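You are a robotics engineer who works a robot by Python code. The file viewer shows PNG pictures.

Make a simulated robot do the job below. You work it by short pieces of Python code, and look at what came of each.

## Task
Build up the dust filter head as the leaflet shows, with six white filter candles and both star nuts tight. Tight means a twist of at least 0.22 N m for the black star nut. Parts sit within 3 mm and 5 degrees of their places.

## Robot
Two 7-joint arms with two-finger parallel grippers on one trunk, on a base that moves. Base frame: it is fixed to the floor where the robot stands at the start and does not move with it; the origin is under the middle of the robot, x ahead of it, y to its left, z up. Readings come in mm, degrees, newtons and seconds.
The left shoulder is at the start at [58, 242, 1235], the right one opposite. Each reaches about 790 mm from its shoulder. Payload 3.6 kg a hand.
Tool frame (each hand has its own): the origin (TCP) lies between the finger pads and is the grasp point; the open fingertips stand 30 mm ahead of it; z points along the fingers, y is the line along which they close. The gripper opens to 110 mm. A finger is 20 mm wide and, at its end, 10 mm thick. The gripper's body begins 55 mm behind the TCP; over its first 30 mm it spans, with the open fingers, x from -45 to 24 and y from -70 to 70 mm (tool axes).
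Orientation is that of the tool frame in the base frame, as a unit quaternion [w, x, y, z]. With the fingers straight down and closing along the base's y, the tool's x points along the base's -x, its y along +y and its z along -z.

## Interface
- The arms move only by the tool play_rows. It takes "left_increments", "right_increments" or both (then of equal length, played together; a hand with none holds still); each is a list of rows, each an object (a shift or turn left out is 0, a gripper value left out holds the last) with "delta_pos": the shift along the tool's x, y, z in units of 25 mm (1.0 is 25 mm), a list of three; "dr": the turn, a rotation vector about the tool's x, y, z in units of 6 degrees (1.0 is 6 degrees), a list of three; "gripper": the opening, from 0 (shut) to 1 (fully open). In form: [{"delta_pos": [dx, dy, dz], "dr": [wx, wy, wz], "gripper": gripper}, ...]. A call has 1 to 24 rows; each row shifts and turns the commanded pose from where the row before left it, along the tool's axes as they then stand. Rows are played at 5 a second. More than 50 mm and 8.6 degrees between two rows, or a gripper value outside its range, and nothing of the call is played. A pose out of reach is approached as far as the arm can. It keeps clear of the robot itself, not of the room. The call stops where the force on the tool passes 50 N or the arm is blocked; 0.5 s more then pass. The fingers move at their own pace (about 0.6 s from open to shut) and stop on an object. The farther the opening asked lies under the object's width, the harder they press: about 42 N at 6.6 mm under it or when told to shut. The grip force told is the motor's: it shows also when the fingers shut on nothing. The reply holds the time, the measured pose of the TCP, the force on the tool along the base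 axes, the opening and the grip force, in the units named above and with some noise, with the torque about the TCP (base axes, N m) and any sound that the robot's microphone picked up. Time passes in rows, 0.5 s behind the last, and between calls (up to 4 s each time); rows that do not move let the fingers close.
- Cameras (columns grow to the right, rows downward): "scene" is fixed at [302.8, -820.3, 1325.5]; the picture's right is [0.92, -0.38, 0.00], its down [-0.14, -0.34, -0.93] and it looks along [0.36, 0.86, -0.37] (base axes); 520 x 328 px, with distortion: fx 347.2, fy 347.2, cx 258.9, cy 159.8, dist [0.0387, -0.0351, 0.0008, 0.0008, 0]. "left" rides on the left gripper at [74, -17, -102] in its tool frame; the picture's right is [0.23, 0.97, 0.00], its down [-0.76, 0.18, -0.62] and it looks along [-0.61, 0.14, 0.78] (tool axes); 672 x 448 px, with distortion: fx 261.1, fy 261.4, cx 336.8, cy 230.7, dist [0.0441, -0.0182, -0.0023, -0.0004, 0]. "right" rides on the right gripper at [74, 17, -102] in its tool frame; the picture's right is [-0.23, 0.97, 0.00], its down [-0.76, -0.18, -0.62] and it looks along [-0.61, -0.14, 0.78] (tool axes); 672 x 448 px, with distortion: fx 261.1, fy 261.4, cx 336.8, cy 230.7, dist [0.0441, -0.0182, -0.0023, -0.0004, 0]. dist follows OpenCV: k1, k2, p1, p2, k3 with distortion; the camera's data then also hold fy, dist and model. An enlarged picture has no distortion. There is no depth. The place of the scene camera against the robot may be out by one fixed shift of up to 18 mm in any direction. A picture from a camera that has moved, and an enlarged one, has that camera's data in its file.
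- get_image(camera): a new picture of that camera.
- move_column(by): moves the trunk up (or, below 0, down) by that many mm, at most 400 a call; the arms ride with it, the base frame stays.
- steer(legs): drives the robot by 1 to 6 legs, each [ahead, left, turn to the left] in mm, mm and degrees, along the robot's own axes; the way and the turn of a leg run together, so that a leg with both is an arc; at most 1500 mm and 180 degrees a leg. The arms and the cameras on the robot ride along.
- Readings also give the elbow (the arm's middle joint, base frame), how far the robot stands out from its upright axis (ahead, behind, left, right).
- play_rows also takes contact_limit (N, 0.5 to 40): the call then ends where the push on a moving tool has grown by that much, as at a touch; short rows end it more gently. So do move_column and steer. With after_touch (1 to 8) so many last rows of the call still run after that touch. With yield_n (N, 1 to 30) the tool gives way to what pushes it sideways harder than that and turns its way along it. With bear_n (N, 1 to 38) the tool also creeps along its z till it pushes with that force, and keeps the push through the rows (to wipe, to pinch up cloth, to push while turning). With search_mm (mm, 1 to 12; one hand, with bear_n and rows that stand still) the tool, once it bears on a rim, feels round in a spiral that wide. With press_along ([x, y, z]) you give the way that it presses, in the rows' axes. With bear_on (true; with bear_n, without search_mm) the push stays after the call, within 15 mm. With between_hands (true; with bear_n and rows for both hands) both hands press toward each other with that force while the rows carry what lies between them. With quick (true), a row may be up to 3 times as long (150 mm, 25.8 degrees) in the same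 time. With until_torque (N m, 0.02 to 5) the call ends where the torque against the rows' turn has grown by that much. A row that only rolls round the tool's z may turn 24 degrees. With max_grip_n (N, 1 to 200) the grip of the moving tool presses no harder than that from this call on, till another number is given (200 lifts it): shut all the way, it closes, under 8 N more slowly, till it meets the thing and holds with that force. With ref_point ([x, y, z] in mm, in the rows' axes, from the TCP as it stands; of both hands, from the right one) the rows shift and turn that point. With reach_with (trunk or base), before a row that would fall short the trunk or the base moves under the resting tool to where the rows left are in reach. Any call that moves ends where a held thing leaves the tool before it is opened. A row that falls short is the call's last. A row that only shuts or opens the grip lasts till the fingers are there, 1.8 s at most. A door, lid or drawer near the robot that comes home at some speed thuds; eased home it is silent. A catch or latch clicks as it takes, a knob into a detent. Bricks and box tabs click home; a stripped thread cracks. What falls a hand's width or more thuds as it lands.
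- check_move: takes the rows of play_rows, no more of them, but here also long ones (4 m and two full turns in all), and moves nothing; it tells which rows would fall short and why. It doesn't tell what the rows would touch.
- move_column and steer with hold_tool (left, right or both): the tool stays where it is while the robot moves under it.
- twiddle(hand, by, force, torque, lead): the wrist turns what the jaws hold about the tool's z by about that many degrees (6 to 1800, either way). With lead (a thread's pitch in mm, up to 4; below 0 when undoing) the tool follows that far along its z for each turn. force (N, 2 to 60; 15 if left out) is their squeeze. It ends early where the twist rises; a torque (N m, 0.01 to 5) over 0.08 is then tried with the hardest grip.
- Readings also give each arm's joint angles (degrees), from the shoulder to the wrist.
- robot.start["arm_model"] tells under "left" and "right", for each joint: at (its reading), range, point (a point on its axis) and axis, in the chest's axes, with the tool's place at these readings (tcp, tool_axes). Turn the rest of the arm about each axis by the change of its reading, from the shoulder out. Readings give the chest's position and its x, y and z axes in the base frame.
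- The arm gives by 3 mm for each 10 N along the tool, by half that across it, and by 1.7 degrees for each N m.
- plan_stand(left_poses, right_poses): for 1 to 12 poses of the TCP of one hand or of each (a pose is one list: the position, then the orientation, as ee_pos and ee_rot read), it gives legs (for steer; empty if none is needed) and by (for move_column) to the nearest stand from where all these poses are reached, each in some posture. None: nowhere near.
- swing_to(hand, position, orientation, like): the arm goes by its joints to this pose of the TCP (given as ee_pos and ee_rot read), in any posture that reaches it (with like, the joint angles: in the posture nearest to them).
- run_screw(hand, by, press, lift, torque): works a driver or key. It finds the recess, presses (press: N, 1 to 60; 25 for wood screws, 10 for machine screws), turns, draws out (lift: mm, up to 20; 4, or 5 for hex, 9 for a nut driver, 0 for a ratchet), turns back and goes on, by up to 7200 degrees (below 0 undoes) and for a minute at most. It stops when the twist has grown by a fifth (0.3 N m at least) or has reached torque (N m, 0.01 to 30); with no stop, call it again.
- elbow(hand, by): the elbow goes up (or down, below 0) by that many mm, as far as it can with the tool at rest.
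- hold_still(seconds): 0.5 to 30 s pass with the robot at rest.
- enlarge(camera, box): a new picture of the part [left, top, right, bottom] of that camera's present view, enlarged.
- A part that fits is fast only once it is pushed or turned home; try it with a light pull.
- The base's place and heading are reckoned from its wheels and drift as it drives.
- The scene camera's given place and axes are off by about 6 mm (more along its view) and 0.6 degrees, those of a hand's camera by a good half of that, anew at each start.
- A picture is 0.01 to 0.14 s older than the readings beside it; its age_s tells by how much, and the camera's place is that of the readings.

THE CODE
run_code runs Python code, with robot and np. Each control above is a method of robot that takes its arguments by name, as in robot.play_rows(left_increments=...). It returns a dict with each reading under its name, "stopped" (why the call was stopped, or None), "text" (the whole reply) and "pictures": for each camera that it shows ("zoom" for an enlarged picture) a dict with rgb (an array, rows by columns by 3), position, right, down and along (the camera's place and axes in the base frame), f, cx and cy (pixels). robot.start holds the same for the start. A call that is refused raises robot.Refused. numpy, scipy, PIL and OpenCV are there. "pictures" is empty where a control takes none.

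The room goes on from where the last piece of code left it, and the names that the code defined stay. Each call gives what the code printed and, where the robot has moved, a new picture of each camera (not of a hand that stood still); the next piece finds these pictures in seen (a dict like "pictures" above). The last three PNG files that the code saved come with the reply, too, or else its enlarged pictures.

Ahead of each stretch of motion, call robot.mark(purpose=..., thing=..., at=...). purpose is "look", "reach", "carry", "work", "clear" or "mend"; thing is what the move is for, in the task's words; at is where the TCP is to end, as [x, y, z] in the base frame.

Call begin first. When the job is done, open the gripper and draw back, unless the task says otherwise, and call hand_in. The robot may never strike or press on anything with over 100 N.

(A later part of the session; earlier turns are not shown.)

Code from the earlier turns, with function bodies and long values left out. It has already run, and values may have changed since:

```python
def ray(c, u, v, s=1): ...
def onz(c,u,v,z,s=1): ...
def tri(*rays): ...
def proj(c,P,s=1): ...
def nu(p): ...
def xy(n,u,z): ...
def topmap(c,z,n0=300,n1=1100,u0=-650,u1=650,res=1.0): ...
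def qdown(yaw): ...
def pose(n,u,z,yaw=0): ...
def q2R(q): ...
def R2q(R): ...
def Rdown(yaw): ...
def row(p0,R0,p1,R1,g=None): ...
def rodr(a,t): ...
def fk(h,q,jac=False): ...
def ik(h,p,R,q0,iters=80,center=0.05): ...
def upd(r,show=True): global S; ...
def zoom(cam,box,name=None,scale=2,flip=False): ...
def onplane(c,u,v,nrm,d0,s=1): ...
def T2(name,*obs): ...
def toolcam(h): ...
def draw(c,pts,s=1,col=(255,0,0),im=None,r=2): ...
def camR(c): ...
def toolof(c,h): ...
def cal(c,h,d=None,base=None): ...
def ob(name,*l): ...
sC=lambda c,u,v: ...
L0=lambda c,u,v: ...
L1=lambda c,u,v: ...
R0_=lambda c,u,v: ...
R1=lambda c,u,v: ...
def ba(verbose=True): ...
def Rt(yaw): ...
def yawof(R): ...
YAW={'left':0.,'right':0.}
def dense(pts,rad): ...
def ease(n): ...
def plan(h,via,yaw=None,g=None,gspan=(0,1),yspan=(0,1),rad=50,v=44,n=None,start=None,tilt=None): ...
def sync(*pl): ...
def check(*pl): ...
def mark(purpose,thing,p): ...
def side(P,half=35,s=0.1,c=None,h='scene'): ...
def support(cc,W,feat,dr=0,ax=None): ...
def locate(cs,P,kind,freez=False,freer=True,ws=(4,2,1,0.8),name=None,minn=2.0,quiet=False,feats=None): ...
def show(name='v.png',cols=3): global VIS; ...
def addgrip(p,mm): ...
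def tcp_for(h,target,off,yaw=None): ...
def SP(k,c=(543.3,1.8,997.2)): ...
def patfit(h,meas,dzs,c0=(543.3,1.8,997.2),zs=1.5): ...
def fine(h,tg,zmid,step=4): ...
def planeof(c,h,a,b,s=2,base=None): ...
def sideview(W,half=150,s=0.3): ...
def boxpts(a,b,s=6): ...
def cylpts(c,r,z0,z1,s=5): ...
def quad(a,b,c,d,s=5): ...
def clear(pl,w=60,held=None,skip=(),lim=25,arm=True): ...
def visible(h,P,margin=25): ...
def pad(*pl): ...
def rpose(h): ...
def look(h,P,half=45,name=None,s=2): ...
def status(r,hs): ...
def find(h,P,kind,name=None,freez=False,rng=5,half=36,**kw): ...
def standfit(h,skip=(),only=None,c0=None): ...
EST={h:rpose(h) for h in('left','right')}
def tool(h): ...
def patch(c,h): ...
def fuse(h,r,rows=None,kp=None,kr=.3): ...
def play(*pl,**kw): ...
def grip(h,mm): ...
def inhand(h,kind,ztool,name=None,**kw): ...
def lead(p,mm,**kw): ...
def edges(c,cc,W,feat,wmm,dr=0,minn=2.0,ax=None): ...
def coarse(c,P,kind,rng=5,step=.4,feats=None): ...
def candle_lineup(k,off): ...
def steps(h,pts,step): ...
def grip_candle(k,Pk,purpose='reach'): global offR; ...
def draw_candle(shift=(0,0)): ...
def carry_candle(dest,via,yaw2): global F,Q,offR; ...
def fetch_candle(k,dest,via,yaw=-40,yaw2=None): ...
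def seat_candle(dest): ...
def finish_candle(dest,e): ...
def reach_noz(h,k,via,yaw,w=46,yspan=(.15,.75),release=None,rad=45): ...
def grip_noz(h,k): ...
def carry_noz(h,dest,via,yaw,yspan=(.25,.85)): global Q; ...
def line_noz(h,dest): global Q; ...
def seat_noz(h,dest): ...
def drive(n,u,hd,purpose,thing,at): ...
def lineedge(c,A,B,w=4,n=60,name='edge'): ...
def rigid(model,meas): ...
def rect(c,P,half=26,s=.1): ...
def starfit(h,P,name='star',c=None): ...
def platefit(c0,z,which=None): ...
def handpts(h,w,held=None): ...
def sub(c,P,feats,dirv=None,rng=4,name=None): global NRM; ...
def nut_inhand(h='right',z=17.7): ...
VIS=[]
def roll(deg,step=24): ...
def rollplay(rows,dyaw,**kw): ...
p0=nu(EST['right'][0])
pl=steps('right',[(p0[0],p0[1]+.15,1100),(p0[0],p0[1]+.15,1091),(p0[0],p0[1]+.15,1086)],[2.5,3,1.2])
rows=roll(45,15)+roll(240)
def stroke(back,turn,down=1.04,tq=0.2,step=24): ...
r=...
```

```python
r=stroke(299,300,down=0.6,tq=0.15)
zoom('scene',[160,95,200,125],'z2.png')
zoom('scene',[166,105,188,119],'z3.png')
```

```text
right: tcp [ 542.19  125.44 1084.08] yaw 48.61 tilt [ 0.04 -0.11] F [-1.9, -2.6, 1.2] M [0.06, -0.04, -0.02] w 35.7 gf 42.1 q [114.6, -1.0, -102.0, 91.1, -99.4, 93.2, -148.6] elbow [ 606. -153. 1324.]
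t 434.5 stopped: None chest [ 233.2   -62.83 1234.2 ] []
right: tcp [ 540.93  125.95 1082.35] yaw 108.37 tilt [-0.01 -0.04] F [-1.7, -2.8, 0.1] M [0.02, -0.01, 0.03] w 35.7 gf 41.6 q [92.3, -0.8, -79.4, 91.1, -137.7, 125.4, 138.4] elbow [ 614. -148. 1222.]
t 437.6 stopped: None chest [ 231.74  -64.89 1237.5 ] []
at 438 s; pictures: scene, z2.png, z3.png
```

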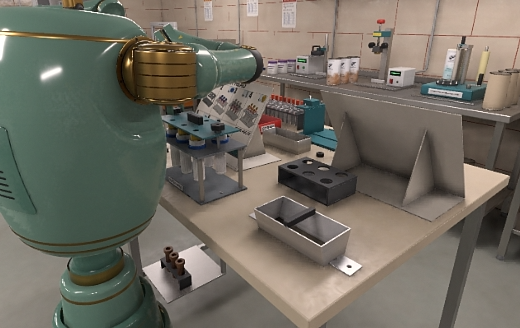

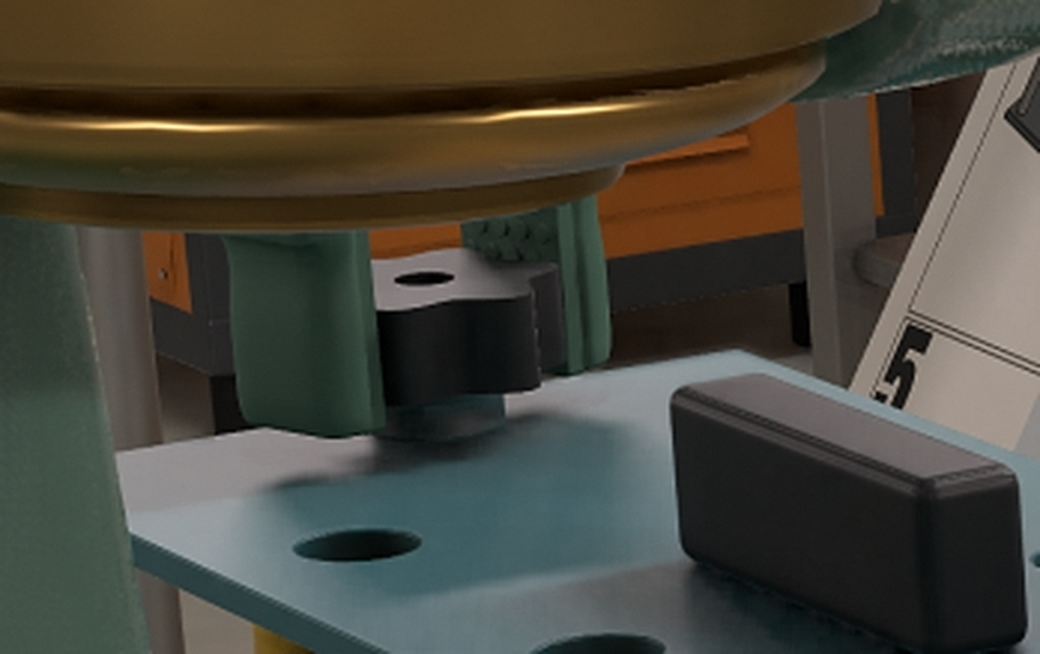

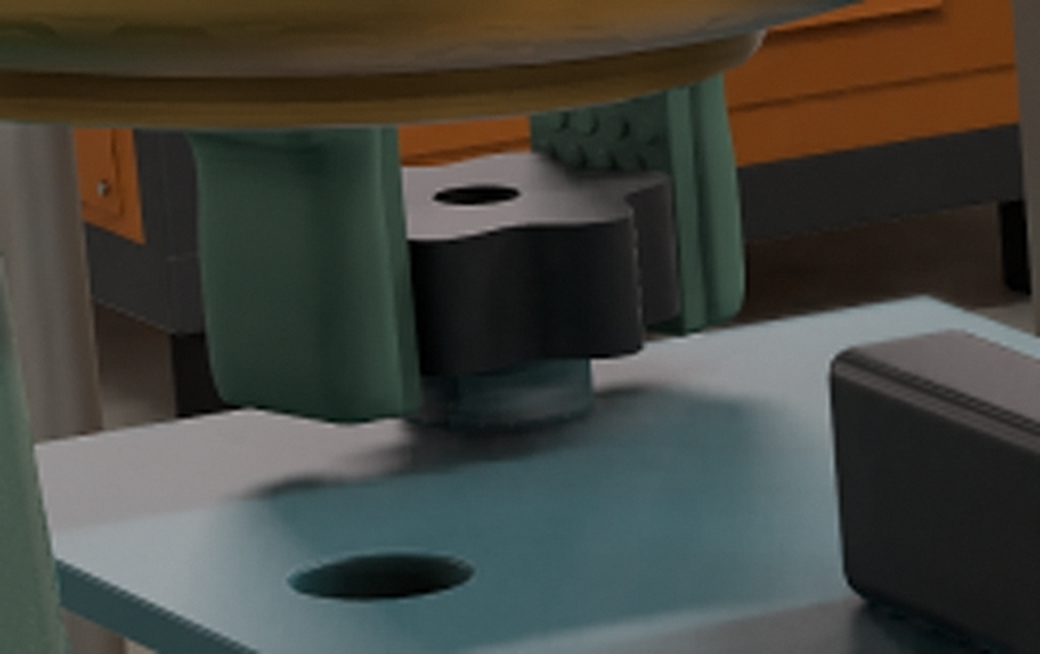

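```python
r=stroke(300,192,down=0.3,tq=0.1,step=8)
zoom('scene',[160,95,200,125],'z2.png')
zoom('scene',[195,103,245,137],'z3.png')
```

```text
right: tcp [ 542.08  126.71 1083.64] yaw 48.33 tilt [0.08 0.04] F [0.5, -2.4, 1.0] M [0.01, 0.03, -0.02] w 35.7 gf 42.4 q [114.8, -1.2, -102.2, 90.8, -99.0, 93.1, -148.5] elbow [ 602. -149. 1327.]
t 442.0 stopped: None chest [ 234.01  -63.6  1234.5 ] []
right: tcp [ 540.46  124.65 1083.96] yaw -143.89 tilt [ 0.06 -0.09] F [-2.5, -5.3, 0.4] M [0.06, 0.0, 0.06] w 35.7 gf 42.1 q [103.7, 0.2, -91.2, 91.2, -116.6, 107.6, 40.1] elbow [ 615. -156. 1277.]
t 447.2 stopped: None chest [ 232.06  -63.84 1236.2 ] []
at 447 s; pictures: scene, right, z2.png, z3.png
```

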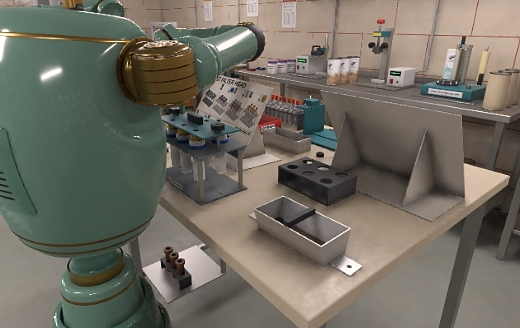

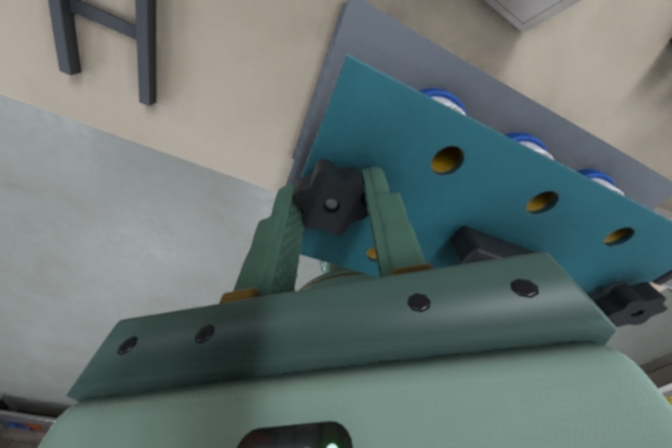

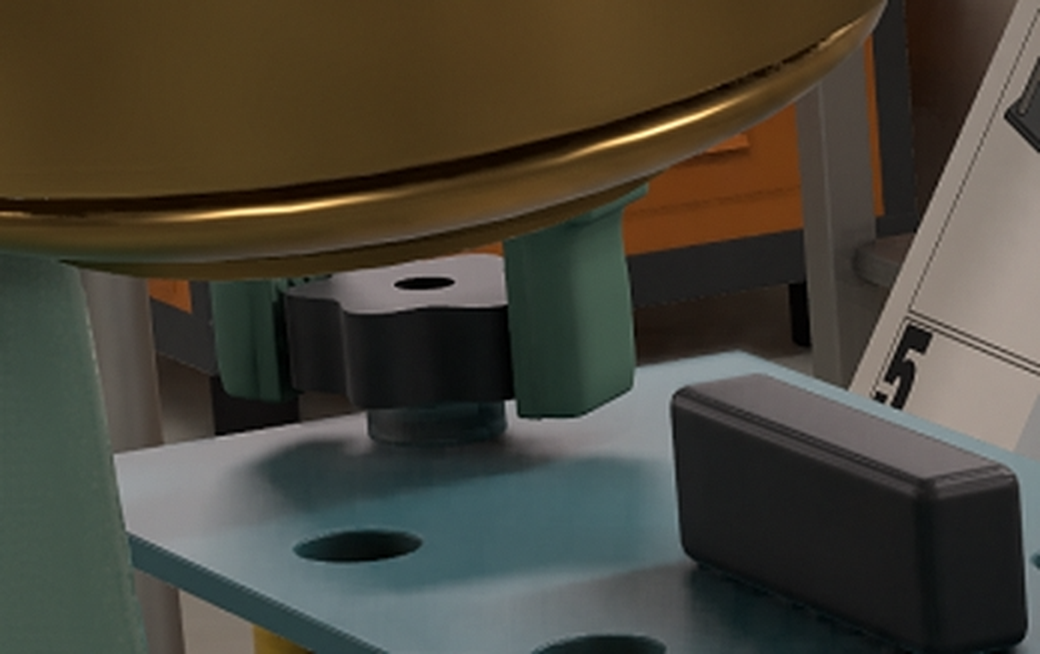

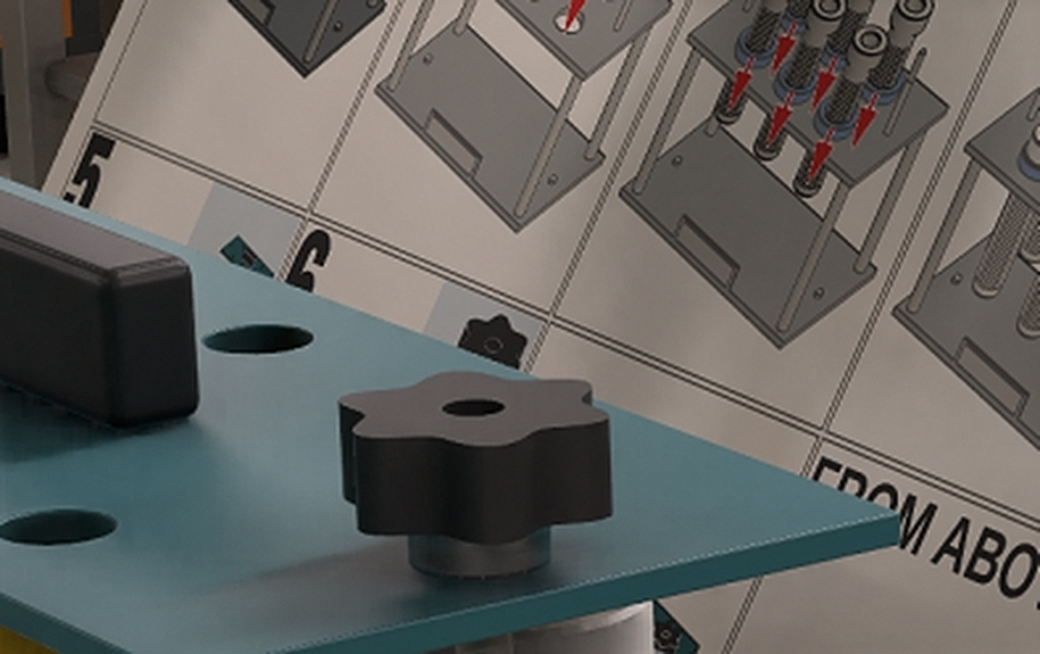

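```python
r=rollplay(roll(96,4),-96,until_torque=0.25); print(YAW['right'])
zoom('scene',[160,95,200,125],'z2.png')
zoom('scene',[195,103,245,137],'z3.png')
```

```text
right: tcp [ 541.25  127.28 1084.06] yaw 120.90 tilt [-0.01 -0.13] F [-2.8, -1.6, 1.4] M [0.33, -0.03, 0.3] w 35.7 gf 42.1 q [94.6, -0.4, -82.0, 91.1, -132.9, 121.2, 128.4] elbow [ 617. -151. 1232.]
t 454.2 stopped: None chest [ 231.82  -64.29 1239.8 ] []
-239.10298713441313
at 454 s; pictures: scene, right, z2.png, z3.png
```

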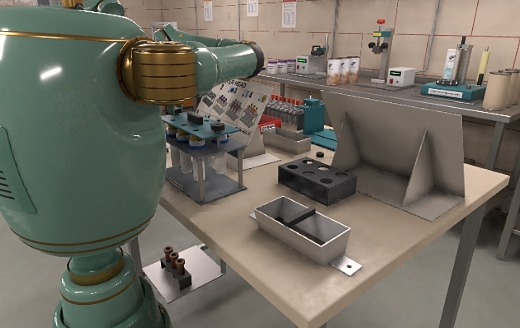

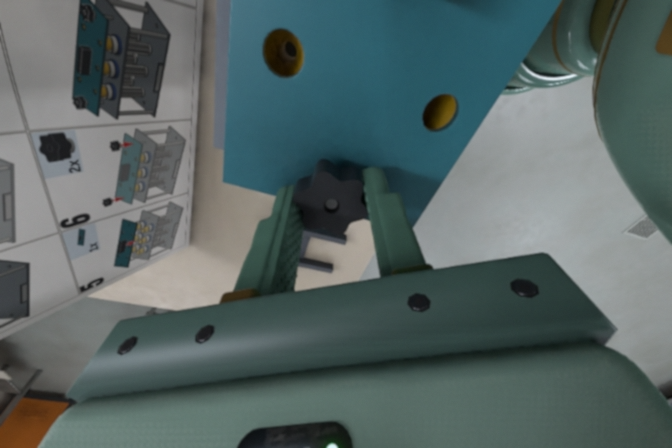

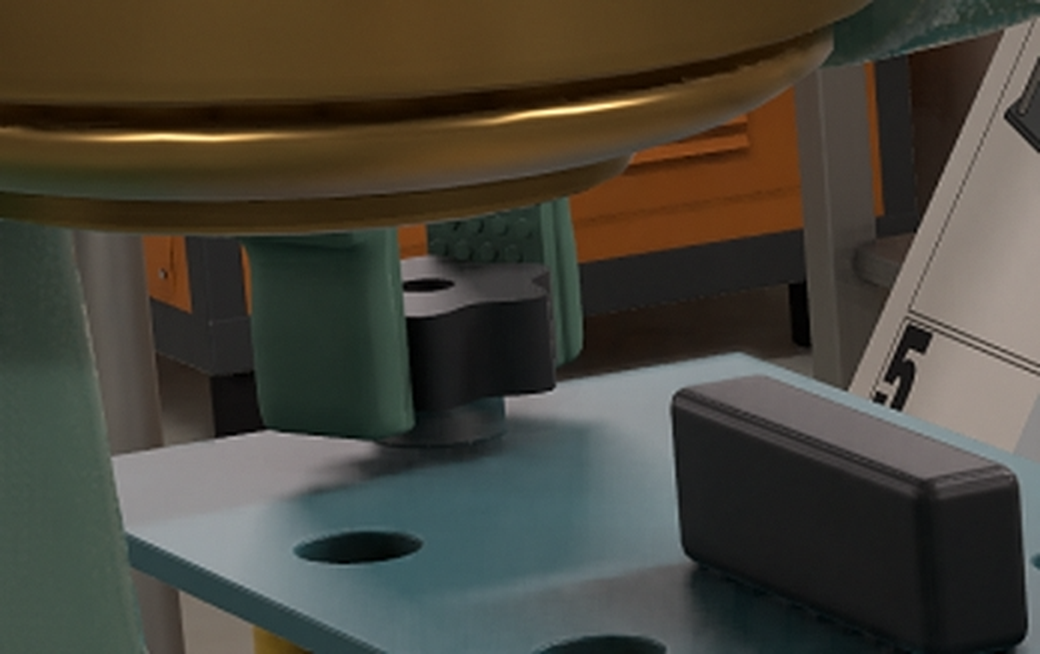

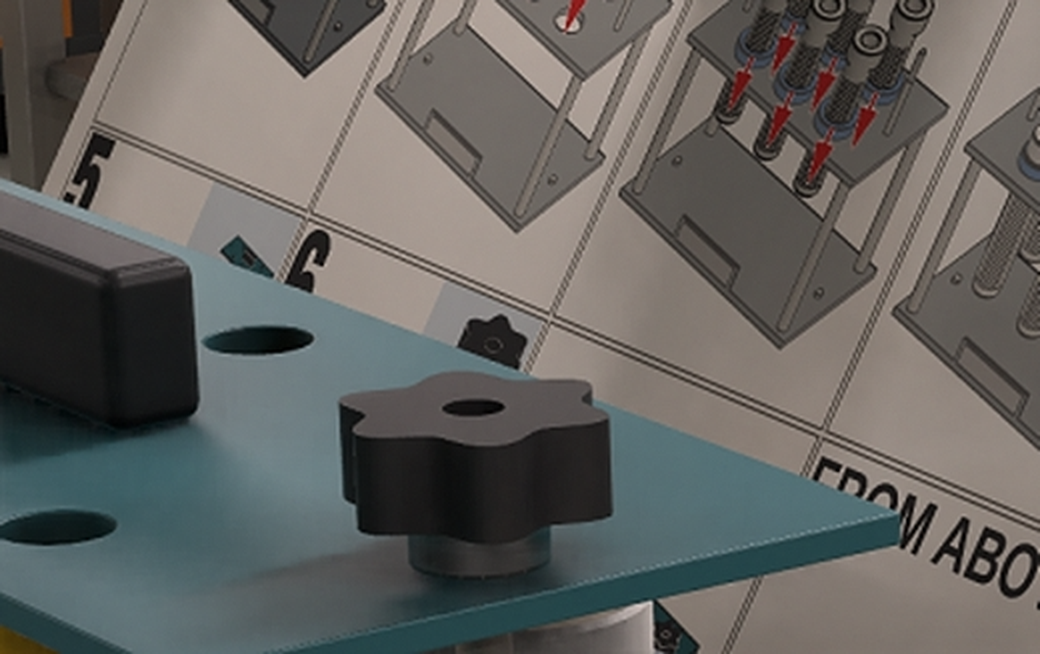

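```python
ms=[]
for i in range(5):
    q=robot.hold_still(seconds=0.5); ms.append(q['right_moment']); 
print(np.array(ms), np.mean(ms,0), q['right_mean force'], q['clock'])
VIS.clear(); o2=nut_inhand(z=16.5); show()
```

```text
[[ 0.23 -0.16  0.24]
 [-0.11  0.09 -0.17]
 [ 0.09 -0.05  0.23]
 [-0.03  0.05 -0.15]
 [ 0.11  0.    0.21]] [ 0.06 -0.01  0.07] [-3.91, -0.28, 0.09] 456.8
star shift [ 0.03 -0.04] lobe at 1.1 r [17.56  2.44]
nut top [ 541.5   127.42 1067.53] offset [ 0.05 -0.3  16.53]
at 457 s; pictures: scene, v.png
```

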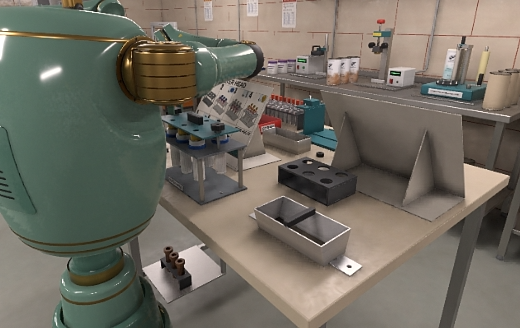

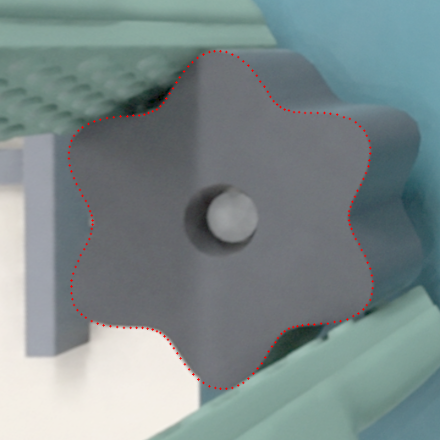

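```python
mark('work','second black star nut',xy(541.3,126.3,1083))
r=upd(robot.twiddle(hand='right',by=360,force=30,torque=0.33,lead=1.25))
fuse('right',r); print(nu(EST['right'][0]), yawof(EST['right'][1]))
VIS.clear(); o2=nut_inhand(z=16.5); show()
zoom('scene',[160,95,200,125],'z2.png')
zoom('scene',[195,103,245,137],'z3.png')
```

```text
clock: 477.5
left_ee_pos: [332.9, 445.5, 1169.1]
left_ee_rot: [-0.001, 0.802, -0.597, 0.001]
left_contact_force: [-0.3, -0.8, -0.1]
left_mean force: [-0.24, -0.08, -0.09]
left_moment: [0.01, -0.02, 0.0]
left_grip_width: 33.5
left_gripper_force: 0.1
left_joint angles: [129.2, 66.6, -104.1, 122.0, -111.1, 119.8, -95.6]
left_elbow: [55.4, 511.3, 1312.9]
right_ee_pos: [482.0, 276.9, 1081.7]
right_ee_rot: [0.001, 0.68, 0.733, -0.001]
right_contact_force: [-0.1, 0.6, -0.4]
right_mean force: [-0.16, 0.25, -0.41]
right_moment: [0.03, 0.02, 0.01]
right_grip_width: 55.0
right_gripper_force: 0.1
right_joint angles: [108.2, -0.2, -96.5, 91.0, -108.8, 100.8, 0.8]
right_elbow: [627.7, 29.9, 1298.2]
trunk travel left (down, up): [-352.0, 411.0]
robot x, y, heading: [209.7, -18.6, 36.4]
stands out: [472.0, 322.0, 586.0, 295.0]
chest position: [240.8, 5.5, 1239.8]
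chest axes: [[0.799, 0.5921, -0.1049], [-0.5954, 0.8034, -0.0002], [0.0842, 0.0626, 0.9945]]
fingers rolled: 40.0
strokes: 3
stopped: the twist at the wrist rose to the torque asked for
[ 541.03  124.82 1082.31] -102.5045987784837
star shift [0.03 0.04] lobe at 31.5 r [17.54  2.44]
nut top [ 540.36  123.79 1065.68] offset [-1.08 -0.42 16.64]
at 478 s; pictures: scene, right, v.png, z2.png, z3.png
```

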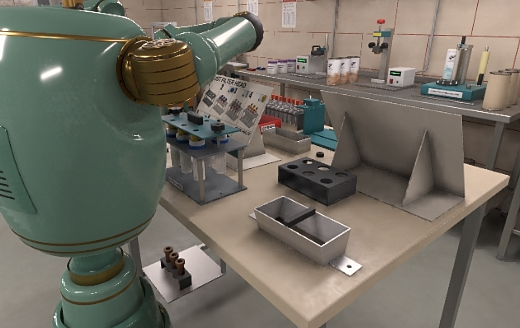

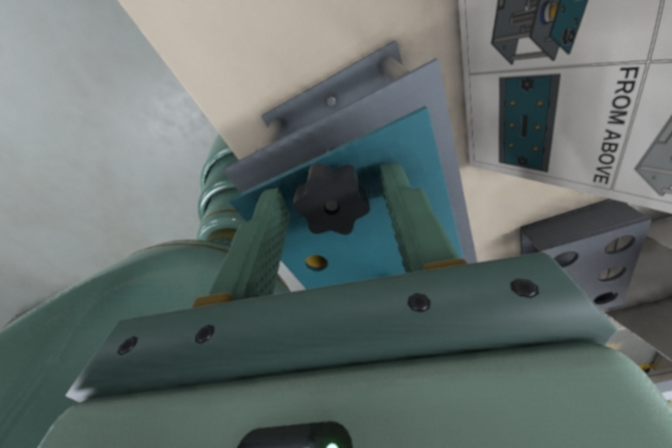

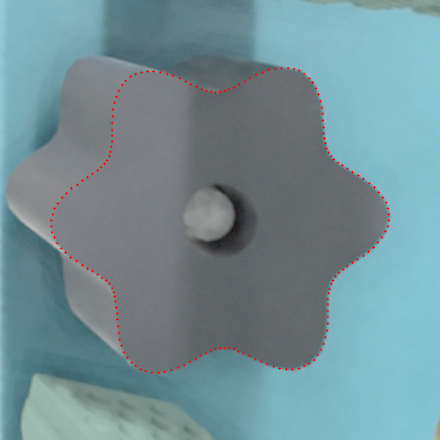

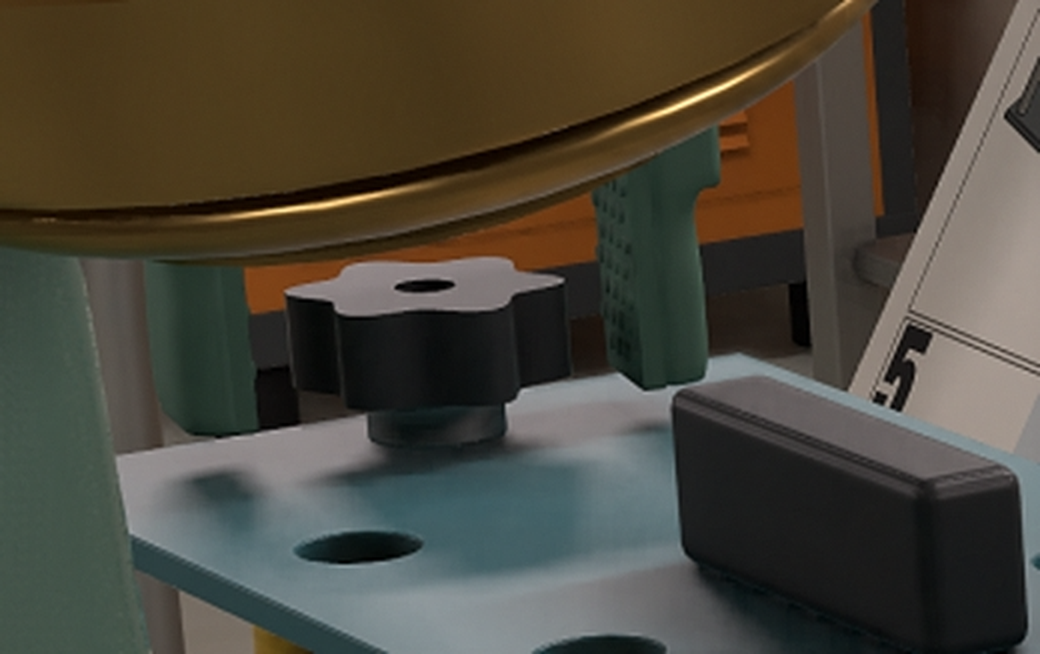

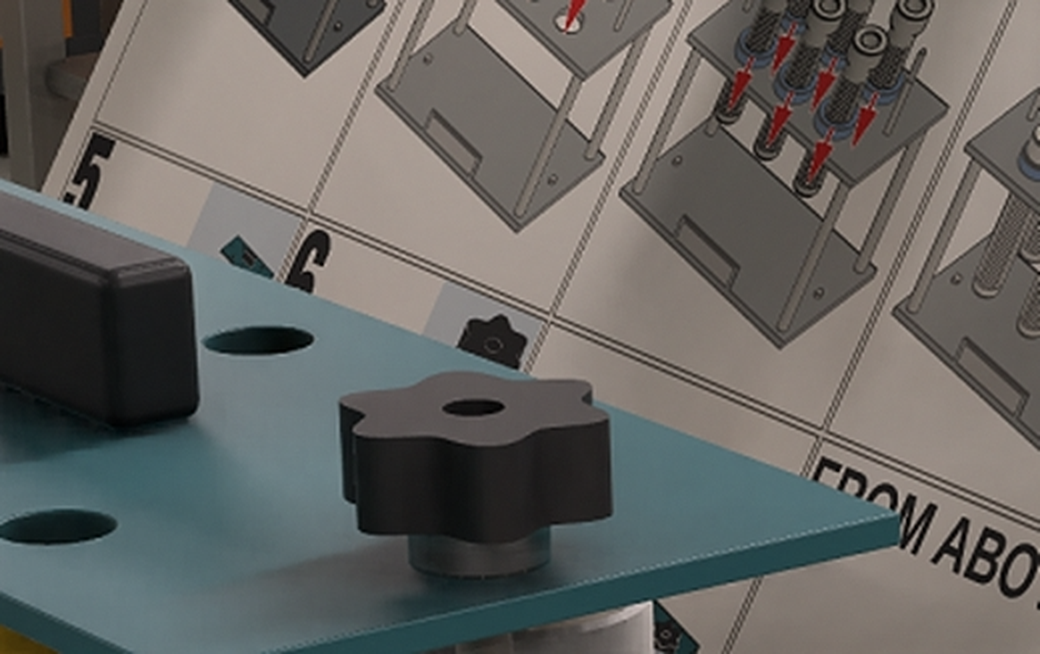

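```python
YAW['right']=yawof(EST['right'][1]); p0=nu(EST['right'][0])
mark('reach','first black star nut',xy(541,-118.7,1084))
pl=plan('right',[(p0[0],p0[1],1135),(541,-118.7,1135),(541,-118.7,1106)],yaw=-57.2,yspan=(.12,.9),rad=35,g=50,gspan=(.2,1))
ok=check(pl); clear(pl,55,lim=30)
assert ok
r=play(pl)
VIS.clear(); off=nut_inhand(z=39.5); show()
```

```text
10 rows: every row is in reach
right clearance {'studL': (20.5, 1), 'nBL': (24.4, 1), 'plateOn': (7.8, 1), 'studR': (25.1, 10)} q [ 118.   45. -100.  137. -106.  100.  -44.]
right: tcp [ 540.94 -118.76 1106.72] yaw -57.29 tilt [0.07 0.01] F [-0.1, 0.4, 1.1] M [-0.03, 0.02, 0.01] w 50.0 gf 0.0 q [117.4, 45.1, -98.4, 137.0, -105.7, 100.9, -44.1] elbow [ 615. -399. 1320.]
t 479.9 stopped: None chest [ 232.05  -64.57 1239.8 ] []
star shift [-0.06  0.11] lobe at 5.0 r [17.37  2.41]
nut top [ 540.47 -120.59 1065.69] offset [-1.3  -1.34 41.03]
at 480 s; pictures: scene, right, v.png
```

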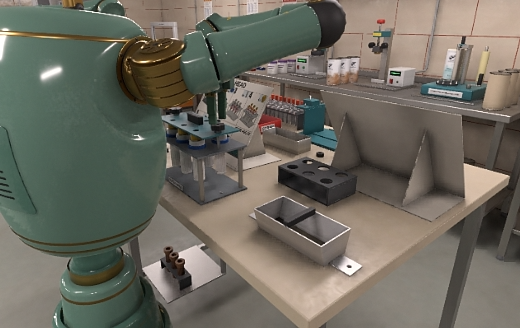

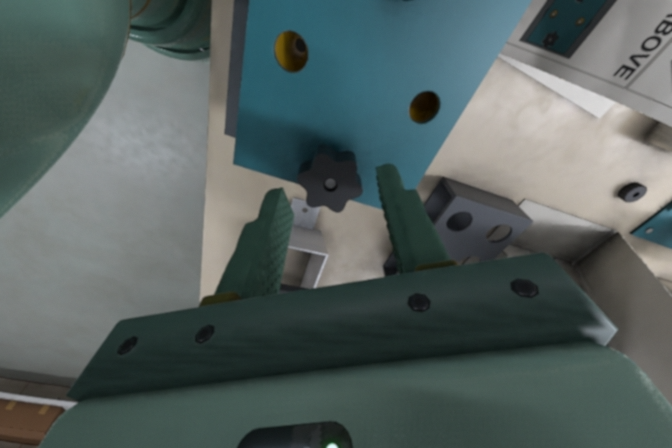

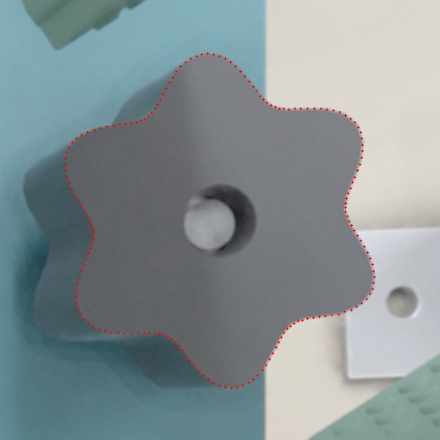

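```python
T=tcp_for('right',(540.47,-120.5,1066),np.array([-0.4,-0.35,17.3]),-55)
mark('reach','first black star nut',xy(*T))
r=play(plan('right',[(T[0],T[1],1098),tuple(T)],yaw=-55,rad=6,v=12))
assert not r['stopped']
mark('work','first black star nut',xy(*T))
r=upd(robot.twiddle(hand='right',by=360,force=30,torque=0.33,lead=1.25))
fuse('right',r); print(nu(EST['right'][0]), yawof(EST['right'][1]))
VIS.clear(); o2=nut_inhand(z=17.3); show()
zoom('scene',[155,90,255,160],'z2.png')
zoom('scene',[195,103,245,137],'z3.png')
```

```text
right: tcp [ 540.54 -120.01 1083.39] yaw -54.96 tilt [-0.   -0.08] F [-0.5, -0.2, -0.4] M [-0.01, -0.02, -0.01] w 50.0 gf 0.1 q [114.7, 45.0, -100.9, 138.5, -109.6, 98.6, -44.1] elbow [ 615. -396. 1310.]
t 481.0 stopped: None chest [ 232.11  -64.69 1239.8 ] []
clock: 492.4
left_ee_pos: [333.0, 445.4, 1169.2]
left_ee_rot: [-0.001, 0.802, -0.597, 0.001]
left_contact_force: [0.0, 0.4, 0.3]
left_mean force: [0.17, 0.04, -0.1]
left_moment: [0.0, -0.02, -0.02]
left_grip_width: 33.5
left_gripper_force: 0.1
left_joint angles: [129.2, 66.6, -104.1, 122.0, -111.1, 119.8, -95.6]
left_elbow: [55.4, 511.3, 1312.9]
right_ee_pos: [553.0, 42.8, 1082.7]
right_ee_rot: [-0.001, 0.466, 0.885, -0.002]
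right_contact_force: [-0.8, -0.4, 0.8]
right_mean force: [0.04, 0.39, -0.09]
right_moment: [-0.01, -0.02, 0.02]
right_grip_width: 54.9
right_gripper_force: 0.2
right_joint angles: [112.8, 45.2, -99.0, 138.2, -110.6, 100.3, -27.4]
right_elbow: [706.1, -201.0, 1304.7]
trunk travel left (down, up): [-352.0, 411.0]
robot x, y, heading: [209.7, -18.6, 36.4]
stands out: [434.0, 322.0, 586.0, 509.0]
chest position: [240.9, 5.4, 1239.8]
chest axes: [[0.799, 0.5921, -0.1049], [-0.5954, 0.8034, -0.0001], [0.0843, 0.0625, 0.9945]]
fingers rolled: 16.0
strokes: 2
stopped: the twist at the wrist rose to the torque asked for
[ 541.36 -119.76 1083.23] -72.44967252541173
star shift [0.01 0.05] lobe at 46.3 r [17.61  2.39]
nut top [ 541.29 -120.7  1065.95] offset [-0.85 -0.27 17.29]
at 492 s; pictures: scene, right, v.png, z2.png, z3.png
```

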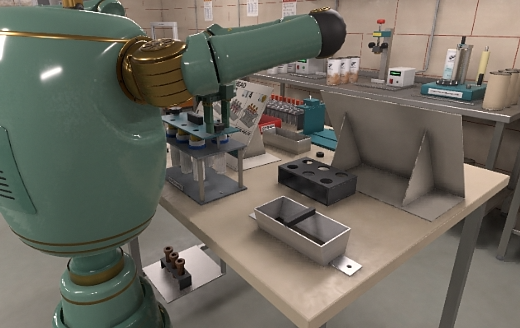

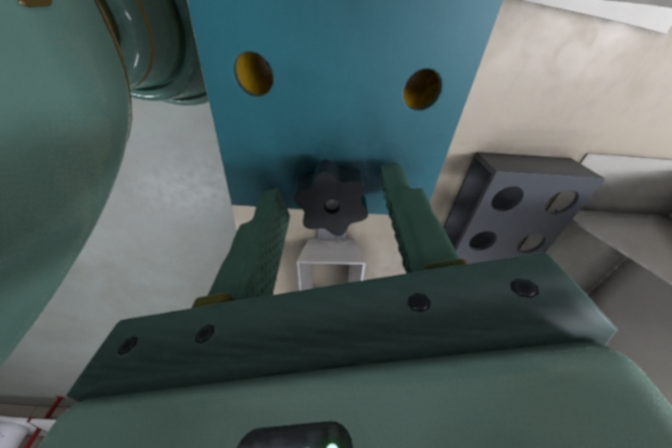

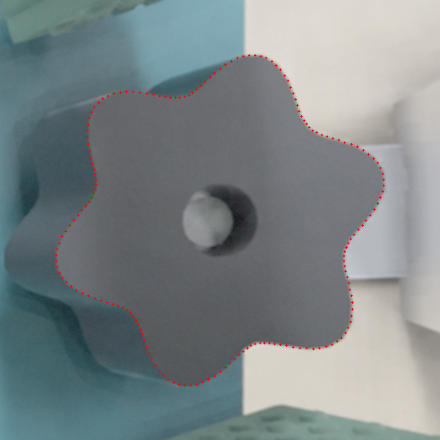

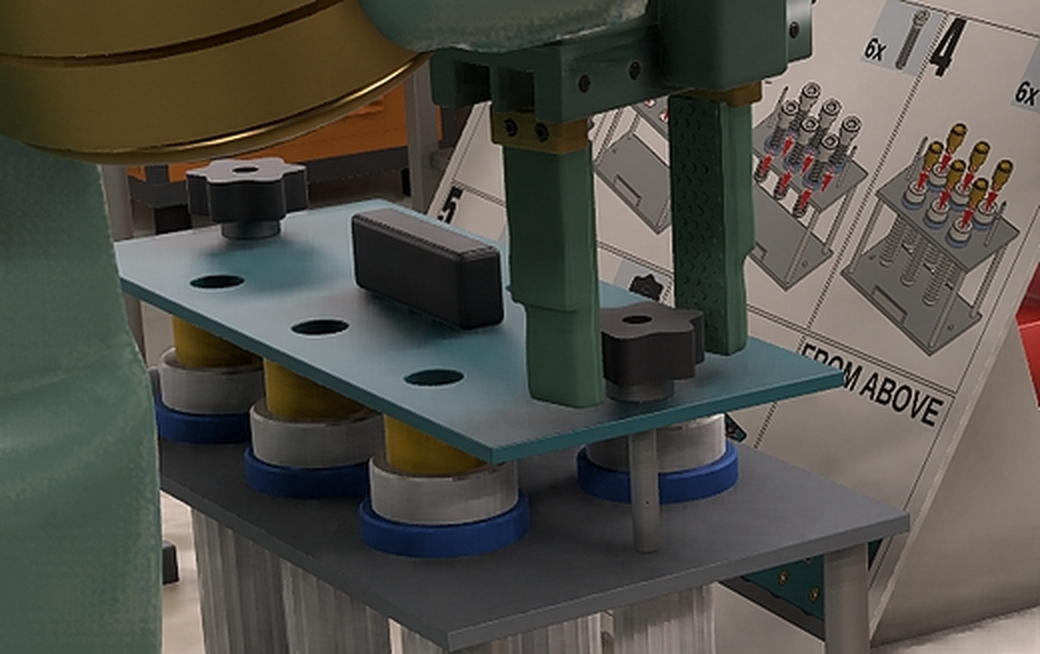

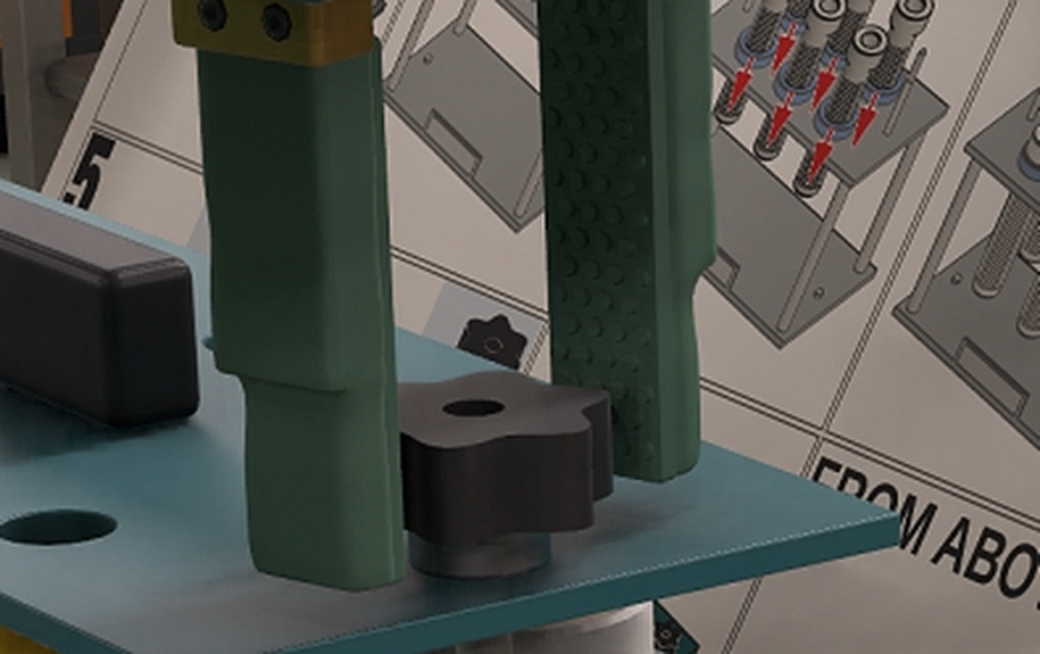

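```python
YAW['right']=yawof(EST['right'][1])
mark('work','first black star nut',EST['right'][0])
r=upd(robot.twiddle(hand='right',by=90,force=42,torque=0.44,lead=1.25))
fuse('right',r); print(nu(EST['right'][0]), yawof(EST['right'][1]))
VIS.clear(); o2=nut_inhand(z=17.3); show()
zoom('scene',[155,90,255,160],'z2.png')
zoom('scene',[195,103,245,137],'z3.png')
```

```text
clock: 505.4
left_ee_pos: [333.0, 445.4, 1169.2]
left_ee_rot: [-0.001, 0.802, -0.597, 0.001]
left_contact_force: [-0.4, -0.5, 0.2]
left_mean force: [-0.06, 0.01, 0.11]
left_moment: [0.02, -0.01, 0.02]
left_grip_width: 33.5
left_gripper_force: 0.0
left_joint angles: [129.2, 66.6, -104.1, 122.0, -111.1, 119.8, -95.6]
left_elbow: [55.4, 511.3, 1312.9]
right_ee_pos: [552.1, 43.8, 1082.7]
right_ee_rot: [-0.001, 0.712, 0.702, -0.002]
right_contact_force: [-0.3, -0.2, -0.1]
right_mean force: [-0.18, 0.07, 0.04]
right_moment: [-0.01, -0.01, 0.0]
right_grip_width: 54.5
right_gripper_force: 0.1
right_joint angles: [109.0, 45.5, -95.3, 138.1, -113.0, 103.7, 6.6]
right_elbow: [707.8, -200.1, 1289.5]
trunk travel left (down, up): [-352.0, 411.0]
robot x, y, heading: [209.7, -18.6, 36.4]
stands out: [434.0, 322.0, 586.0, 508.0]
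chest position: [240.9, 5.4, 1239.8]
chest axes: [[0.799, 0.5921, -0.1049], [-0.5954, 0.8034, -0.0001], [0.0842, 0.0625, 0.9945]]
fingers rolled: 19.0
strokes: 2
stopped: the twist at the wrist rose to the torque asked for
[ 540.93 -118.98 1082.48] -107.69343991110257
star shift [0.05 0.05] lobe at 10.2 r [17.71  2.46]
nut top [ 539.61 -120.3  1066.15] offset [-1.62 -0.78 16.34]
at 505 s; pictures: scene, right, v.png, z2.png, z3.png
```

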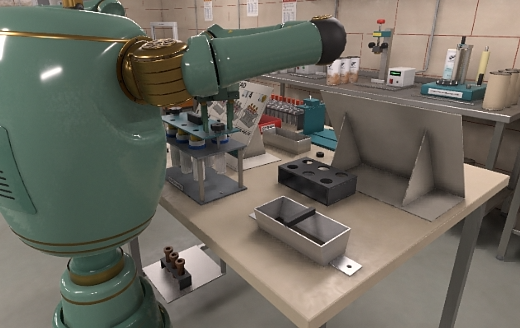

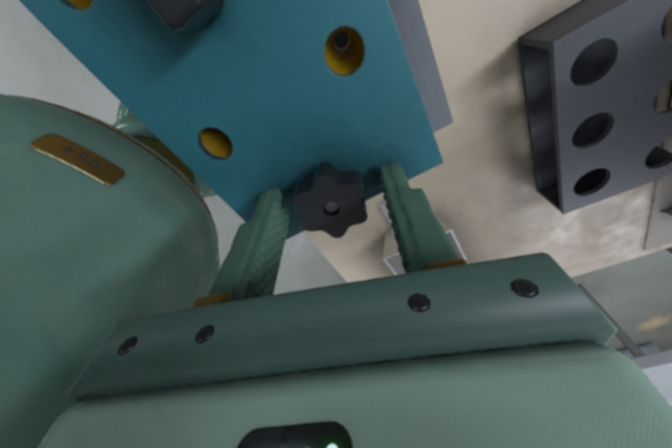

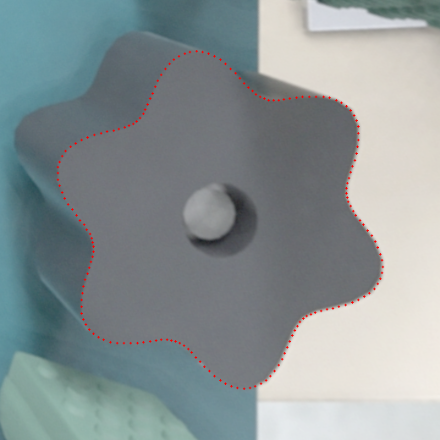

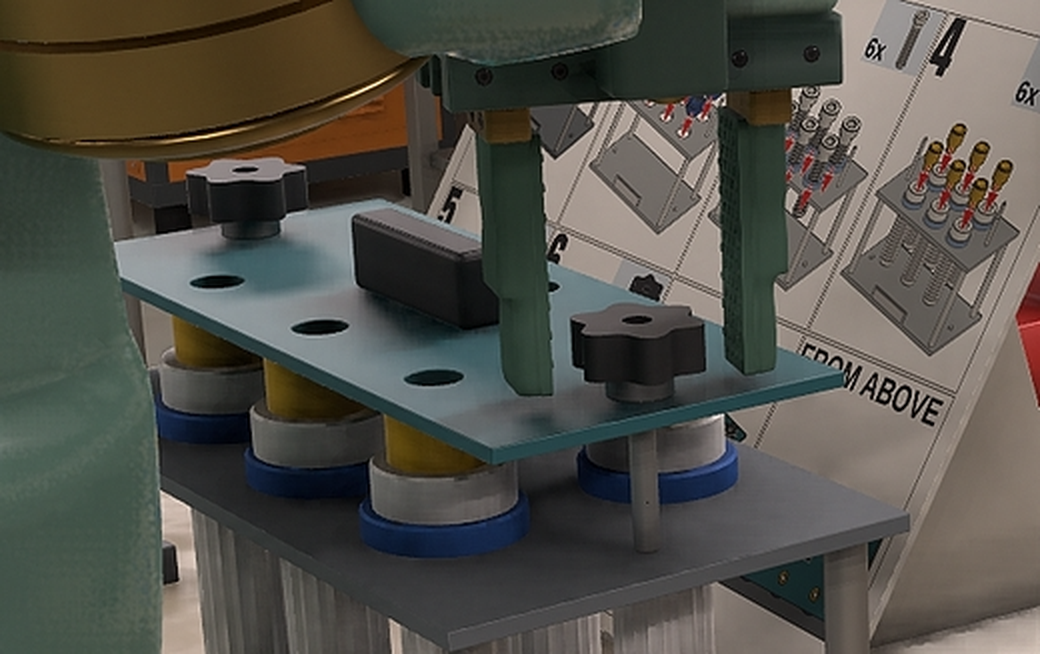

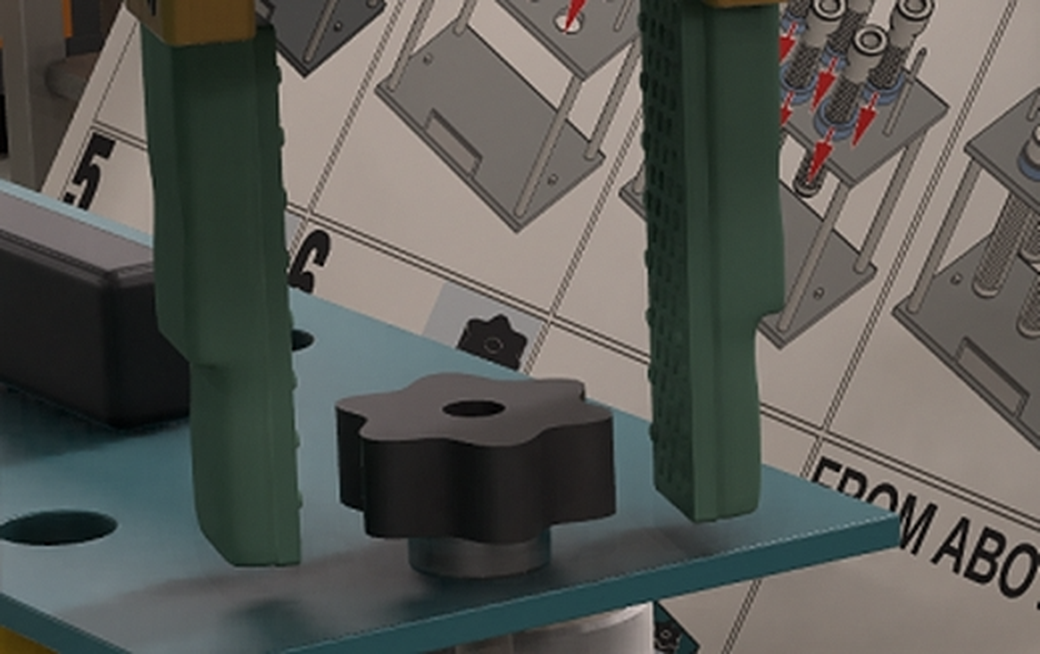

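```python
YAW['right']=yawof(EST['right'][1]); p0=nu(EST['right'][0])
mark('clear','dust filter head',xy(580,-280,1190))
pl=plan('right',[(p0[0],p0[1],1170),(580,-280,1190)],yaw=YAW['right'],rad=45)
ok=check(pl); clear(pl,55,lim=30); assert ok
r=play(pl)
zoom('scene',[150,100,270,210],'z1.png')
zoom('scene',[160,100,250,165],'z2.png')
zoom('scene',[130,110,520,320],'z3.png')
```

```text
8 rows: every row is in reach
right clearance {'studR': (21.6, 1), 'nFR': (19.5, 1), 'plateOn': (8.0, 1)} q [ 134.   79.  -97.  135. -113.  134.  -43.]
right: tcp [ 581.42 -280.18 1190.85] yaw -107.68 tilt [0.03 0.08] F [-0.2, 0.1, 0.3] M [-0.01, 0.01, 0.0] w 54.5 gf 0.1 q [132.3, 78.8, -95.3, 134.2, -113.2, 134.6, -43.8] elbow [ 502. -542. 1289.]
t 507.4 stopped: None chest [ 231.96  -64.86 1239.8 ] []
at 507 s; pictures: scene, right, z1.png, z2.png, z3.png
```

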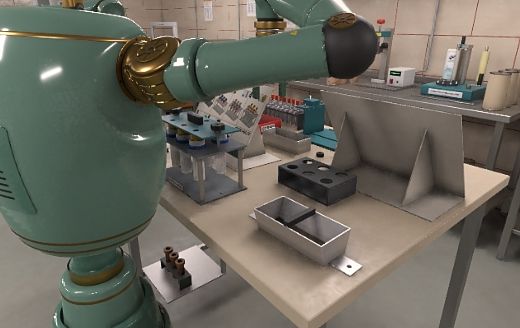

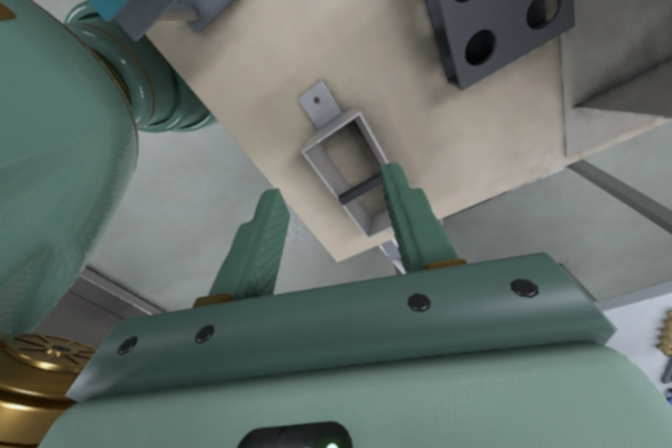

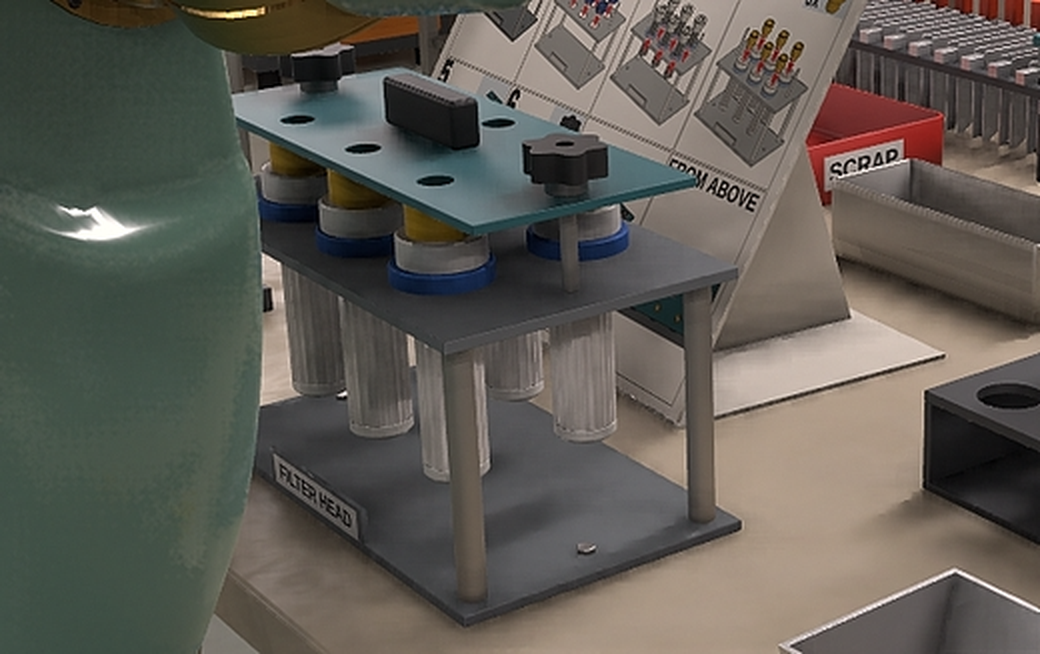

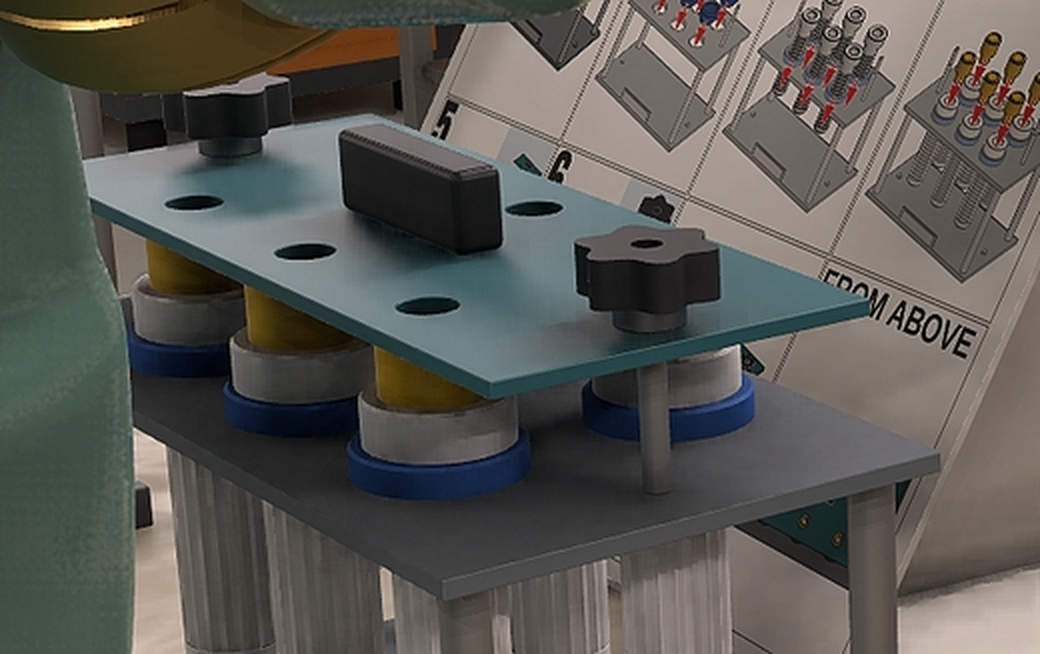

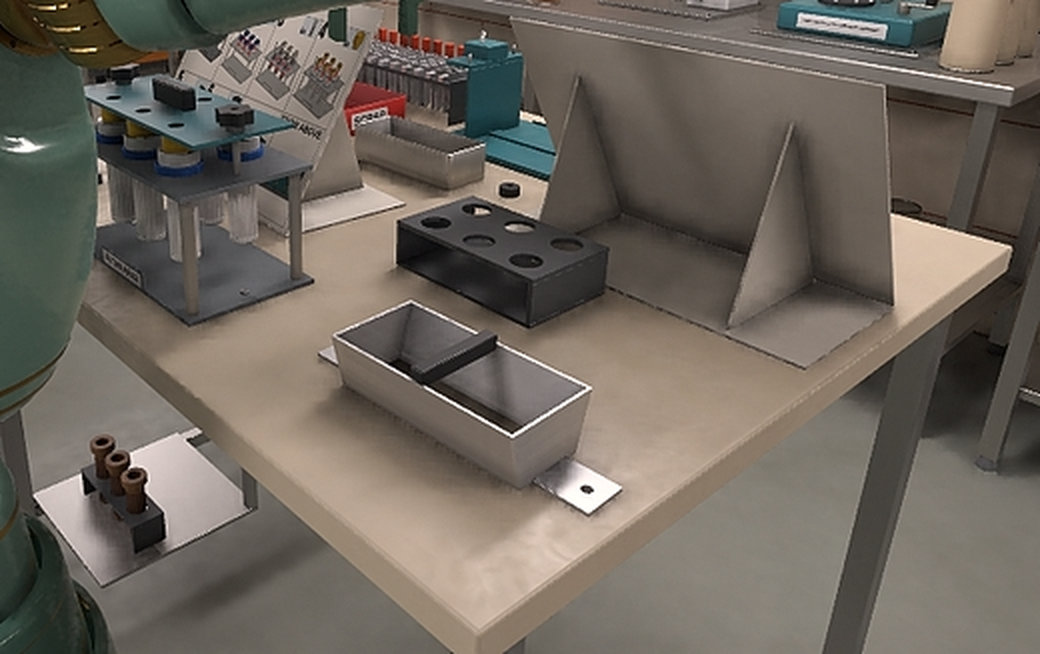

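Request:
hand_in()

```text
Handed in.
```

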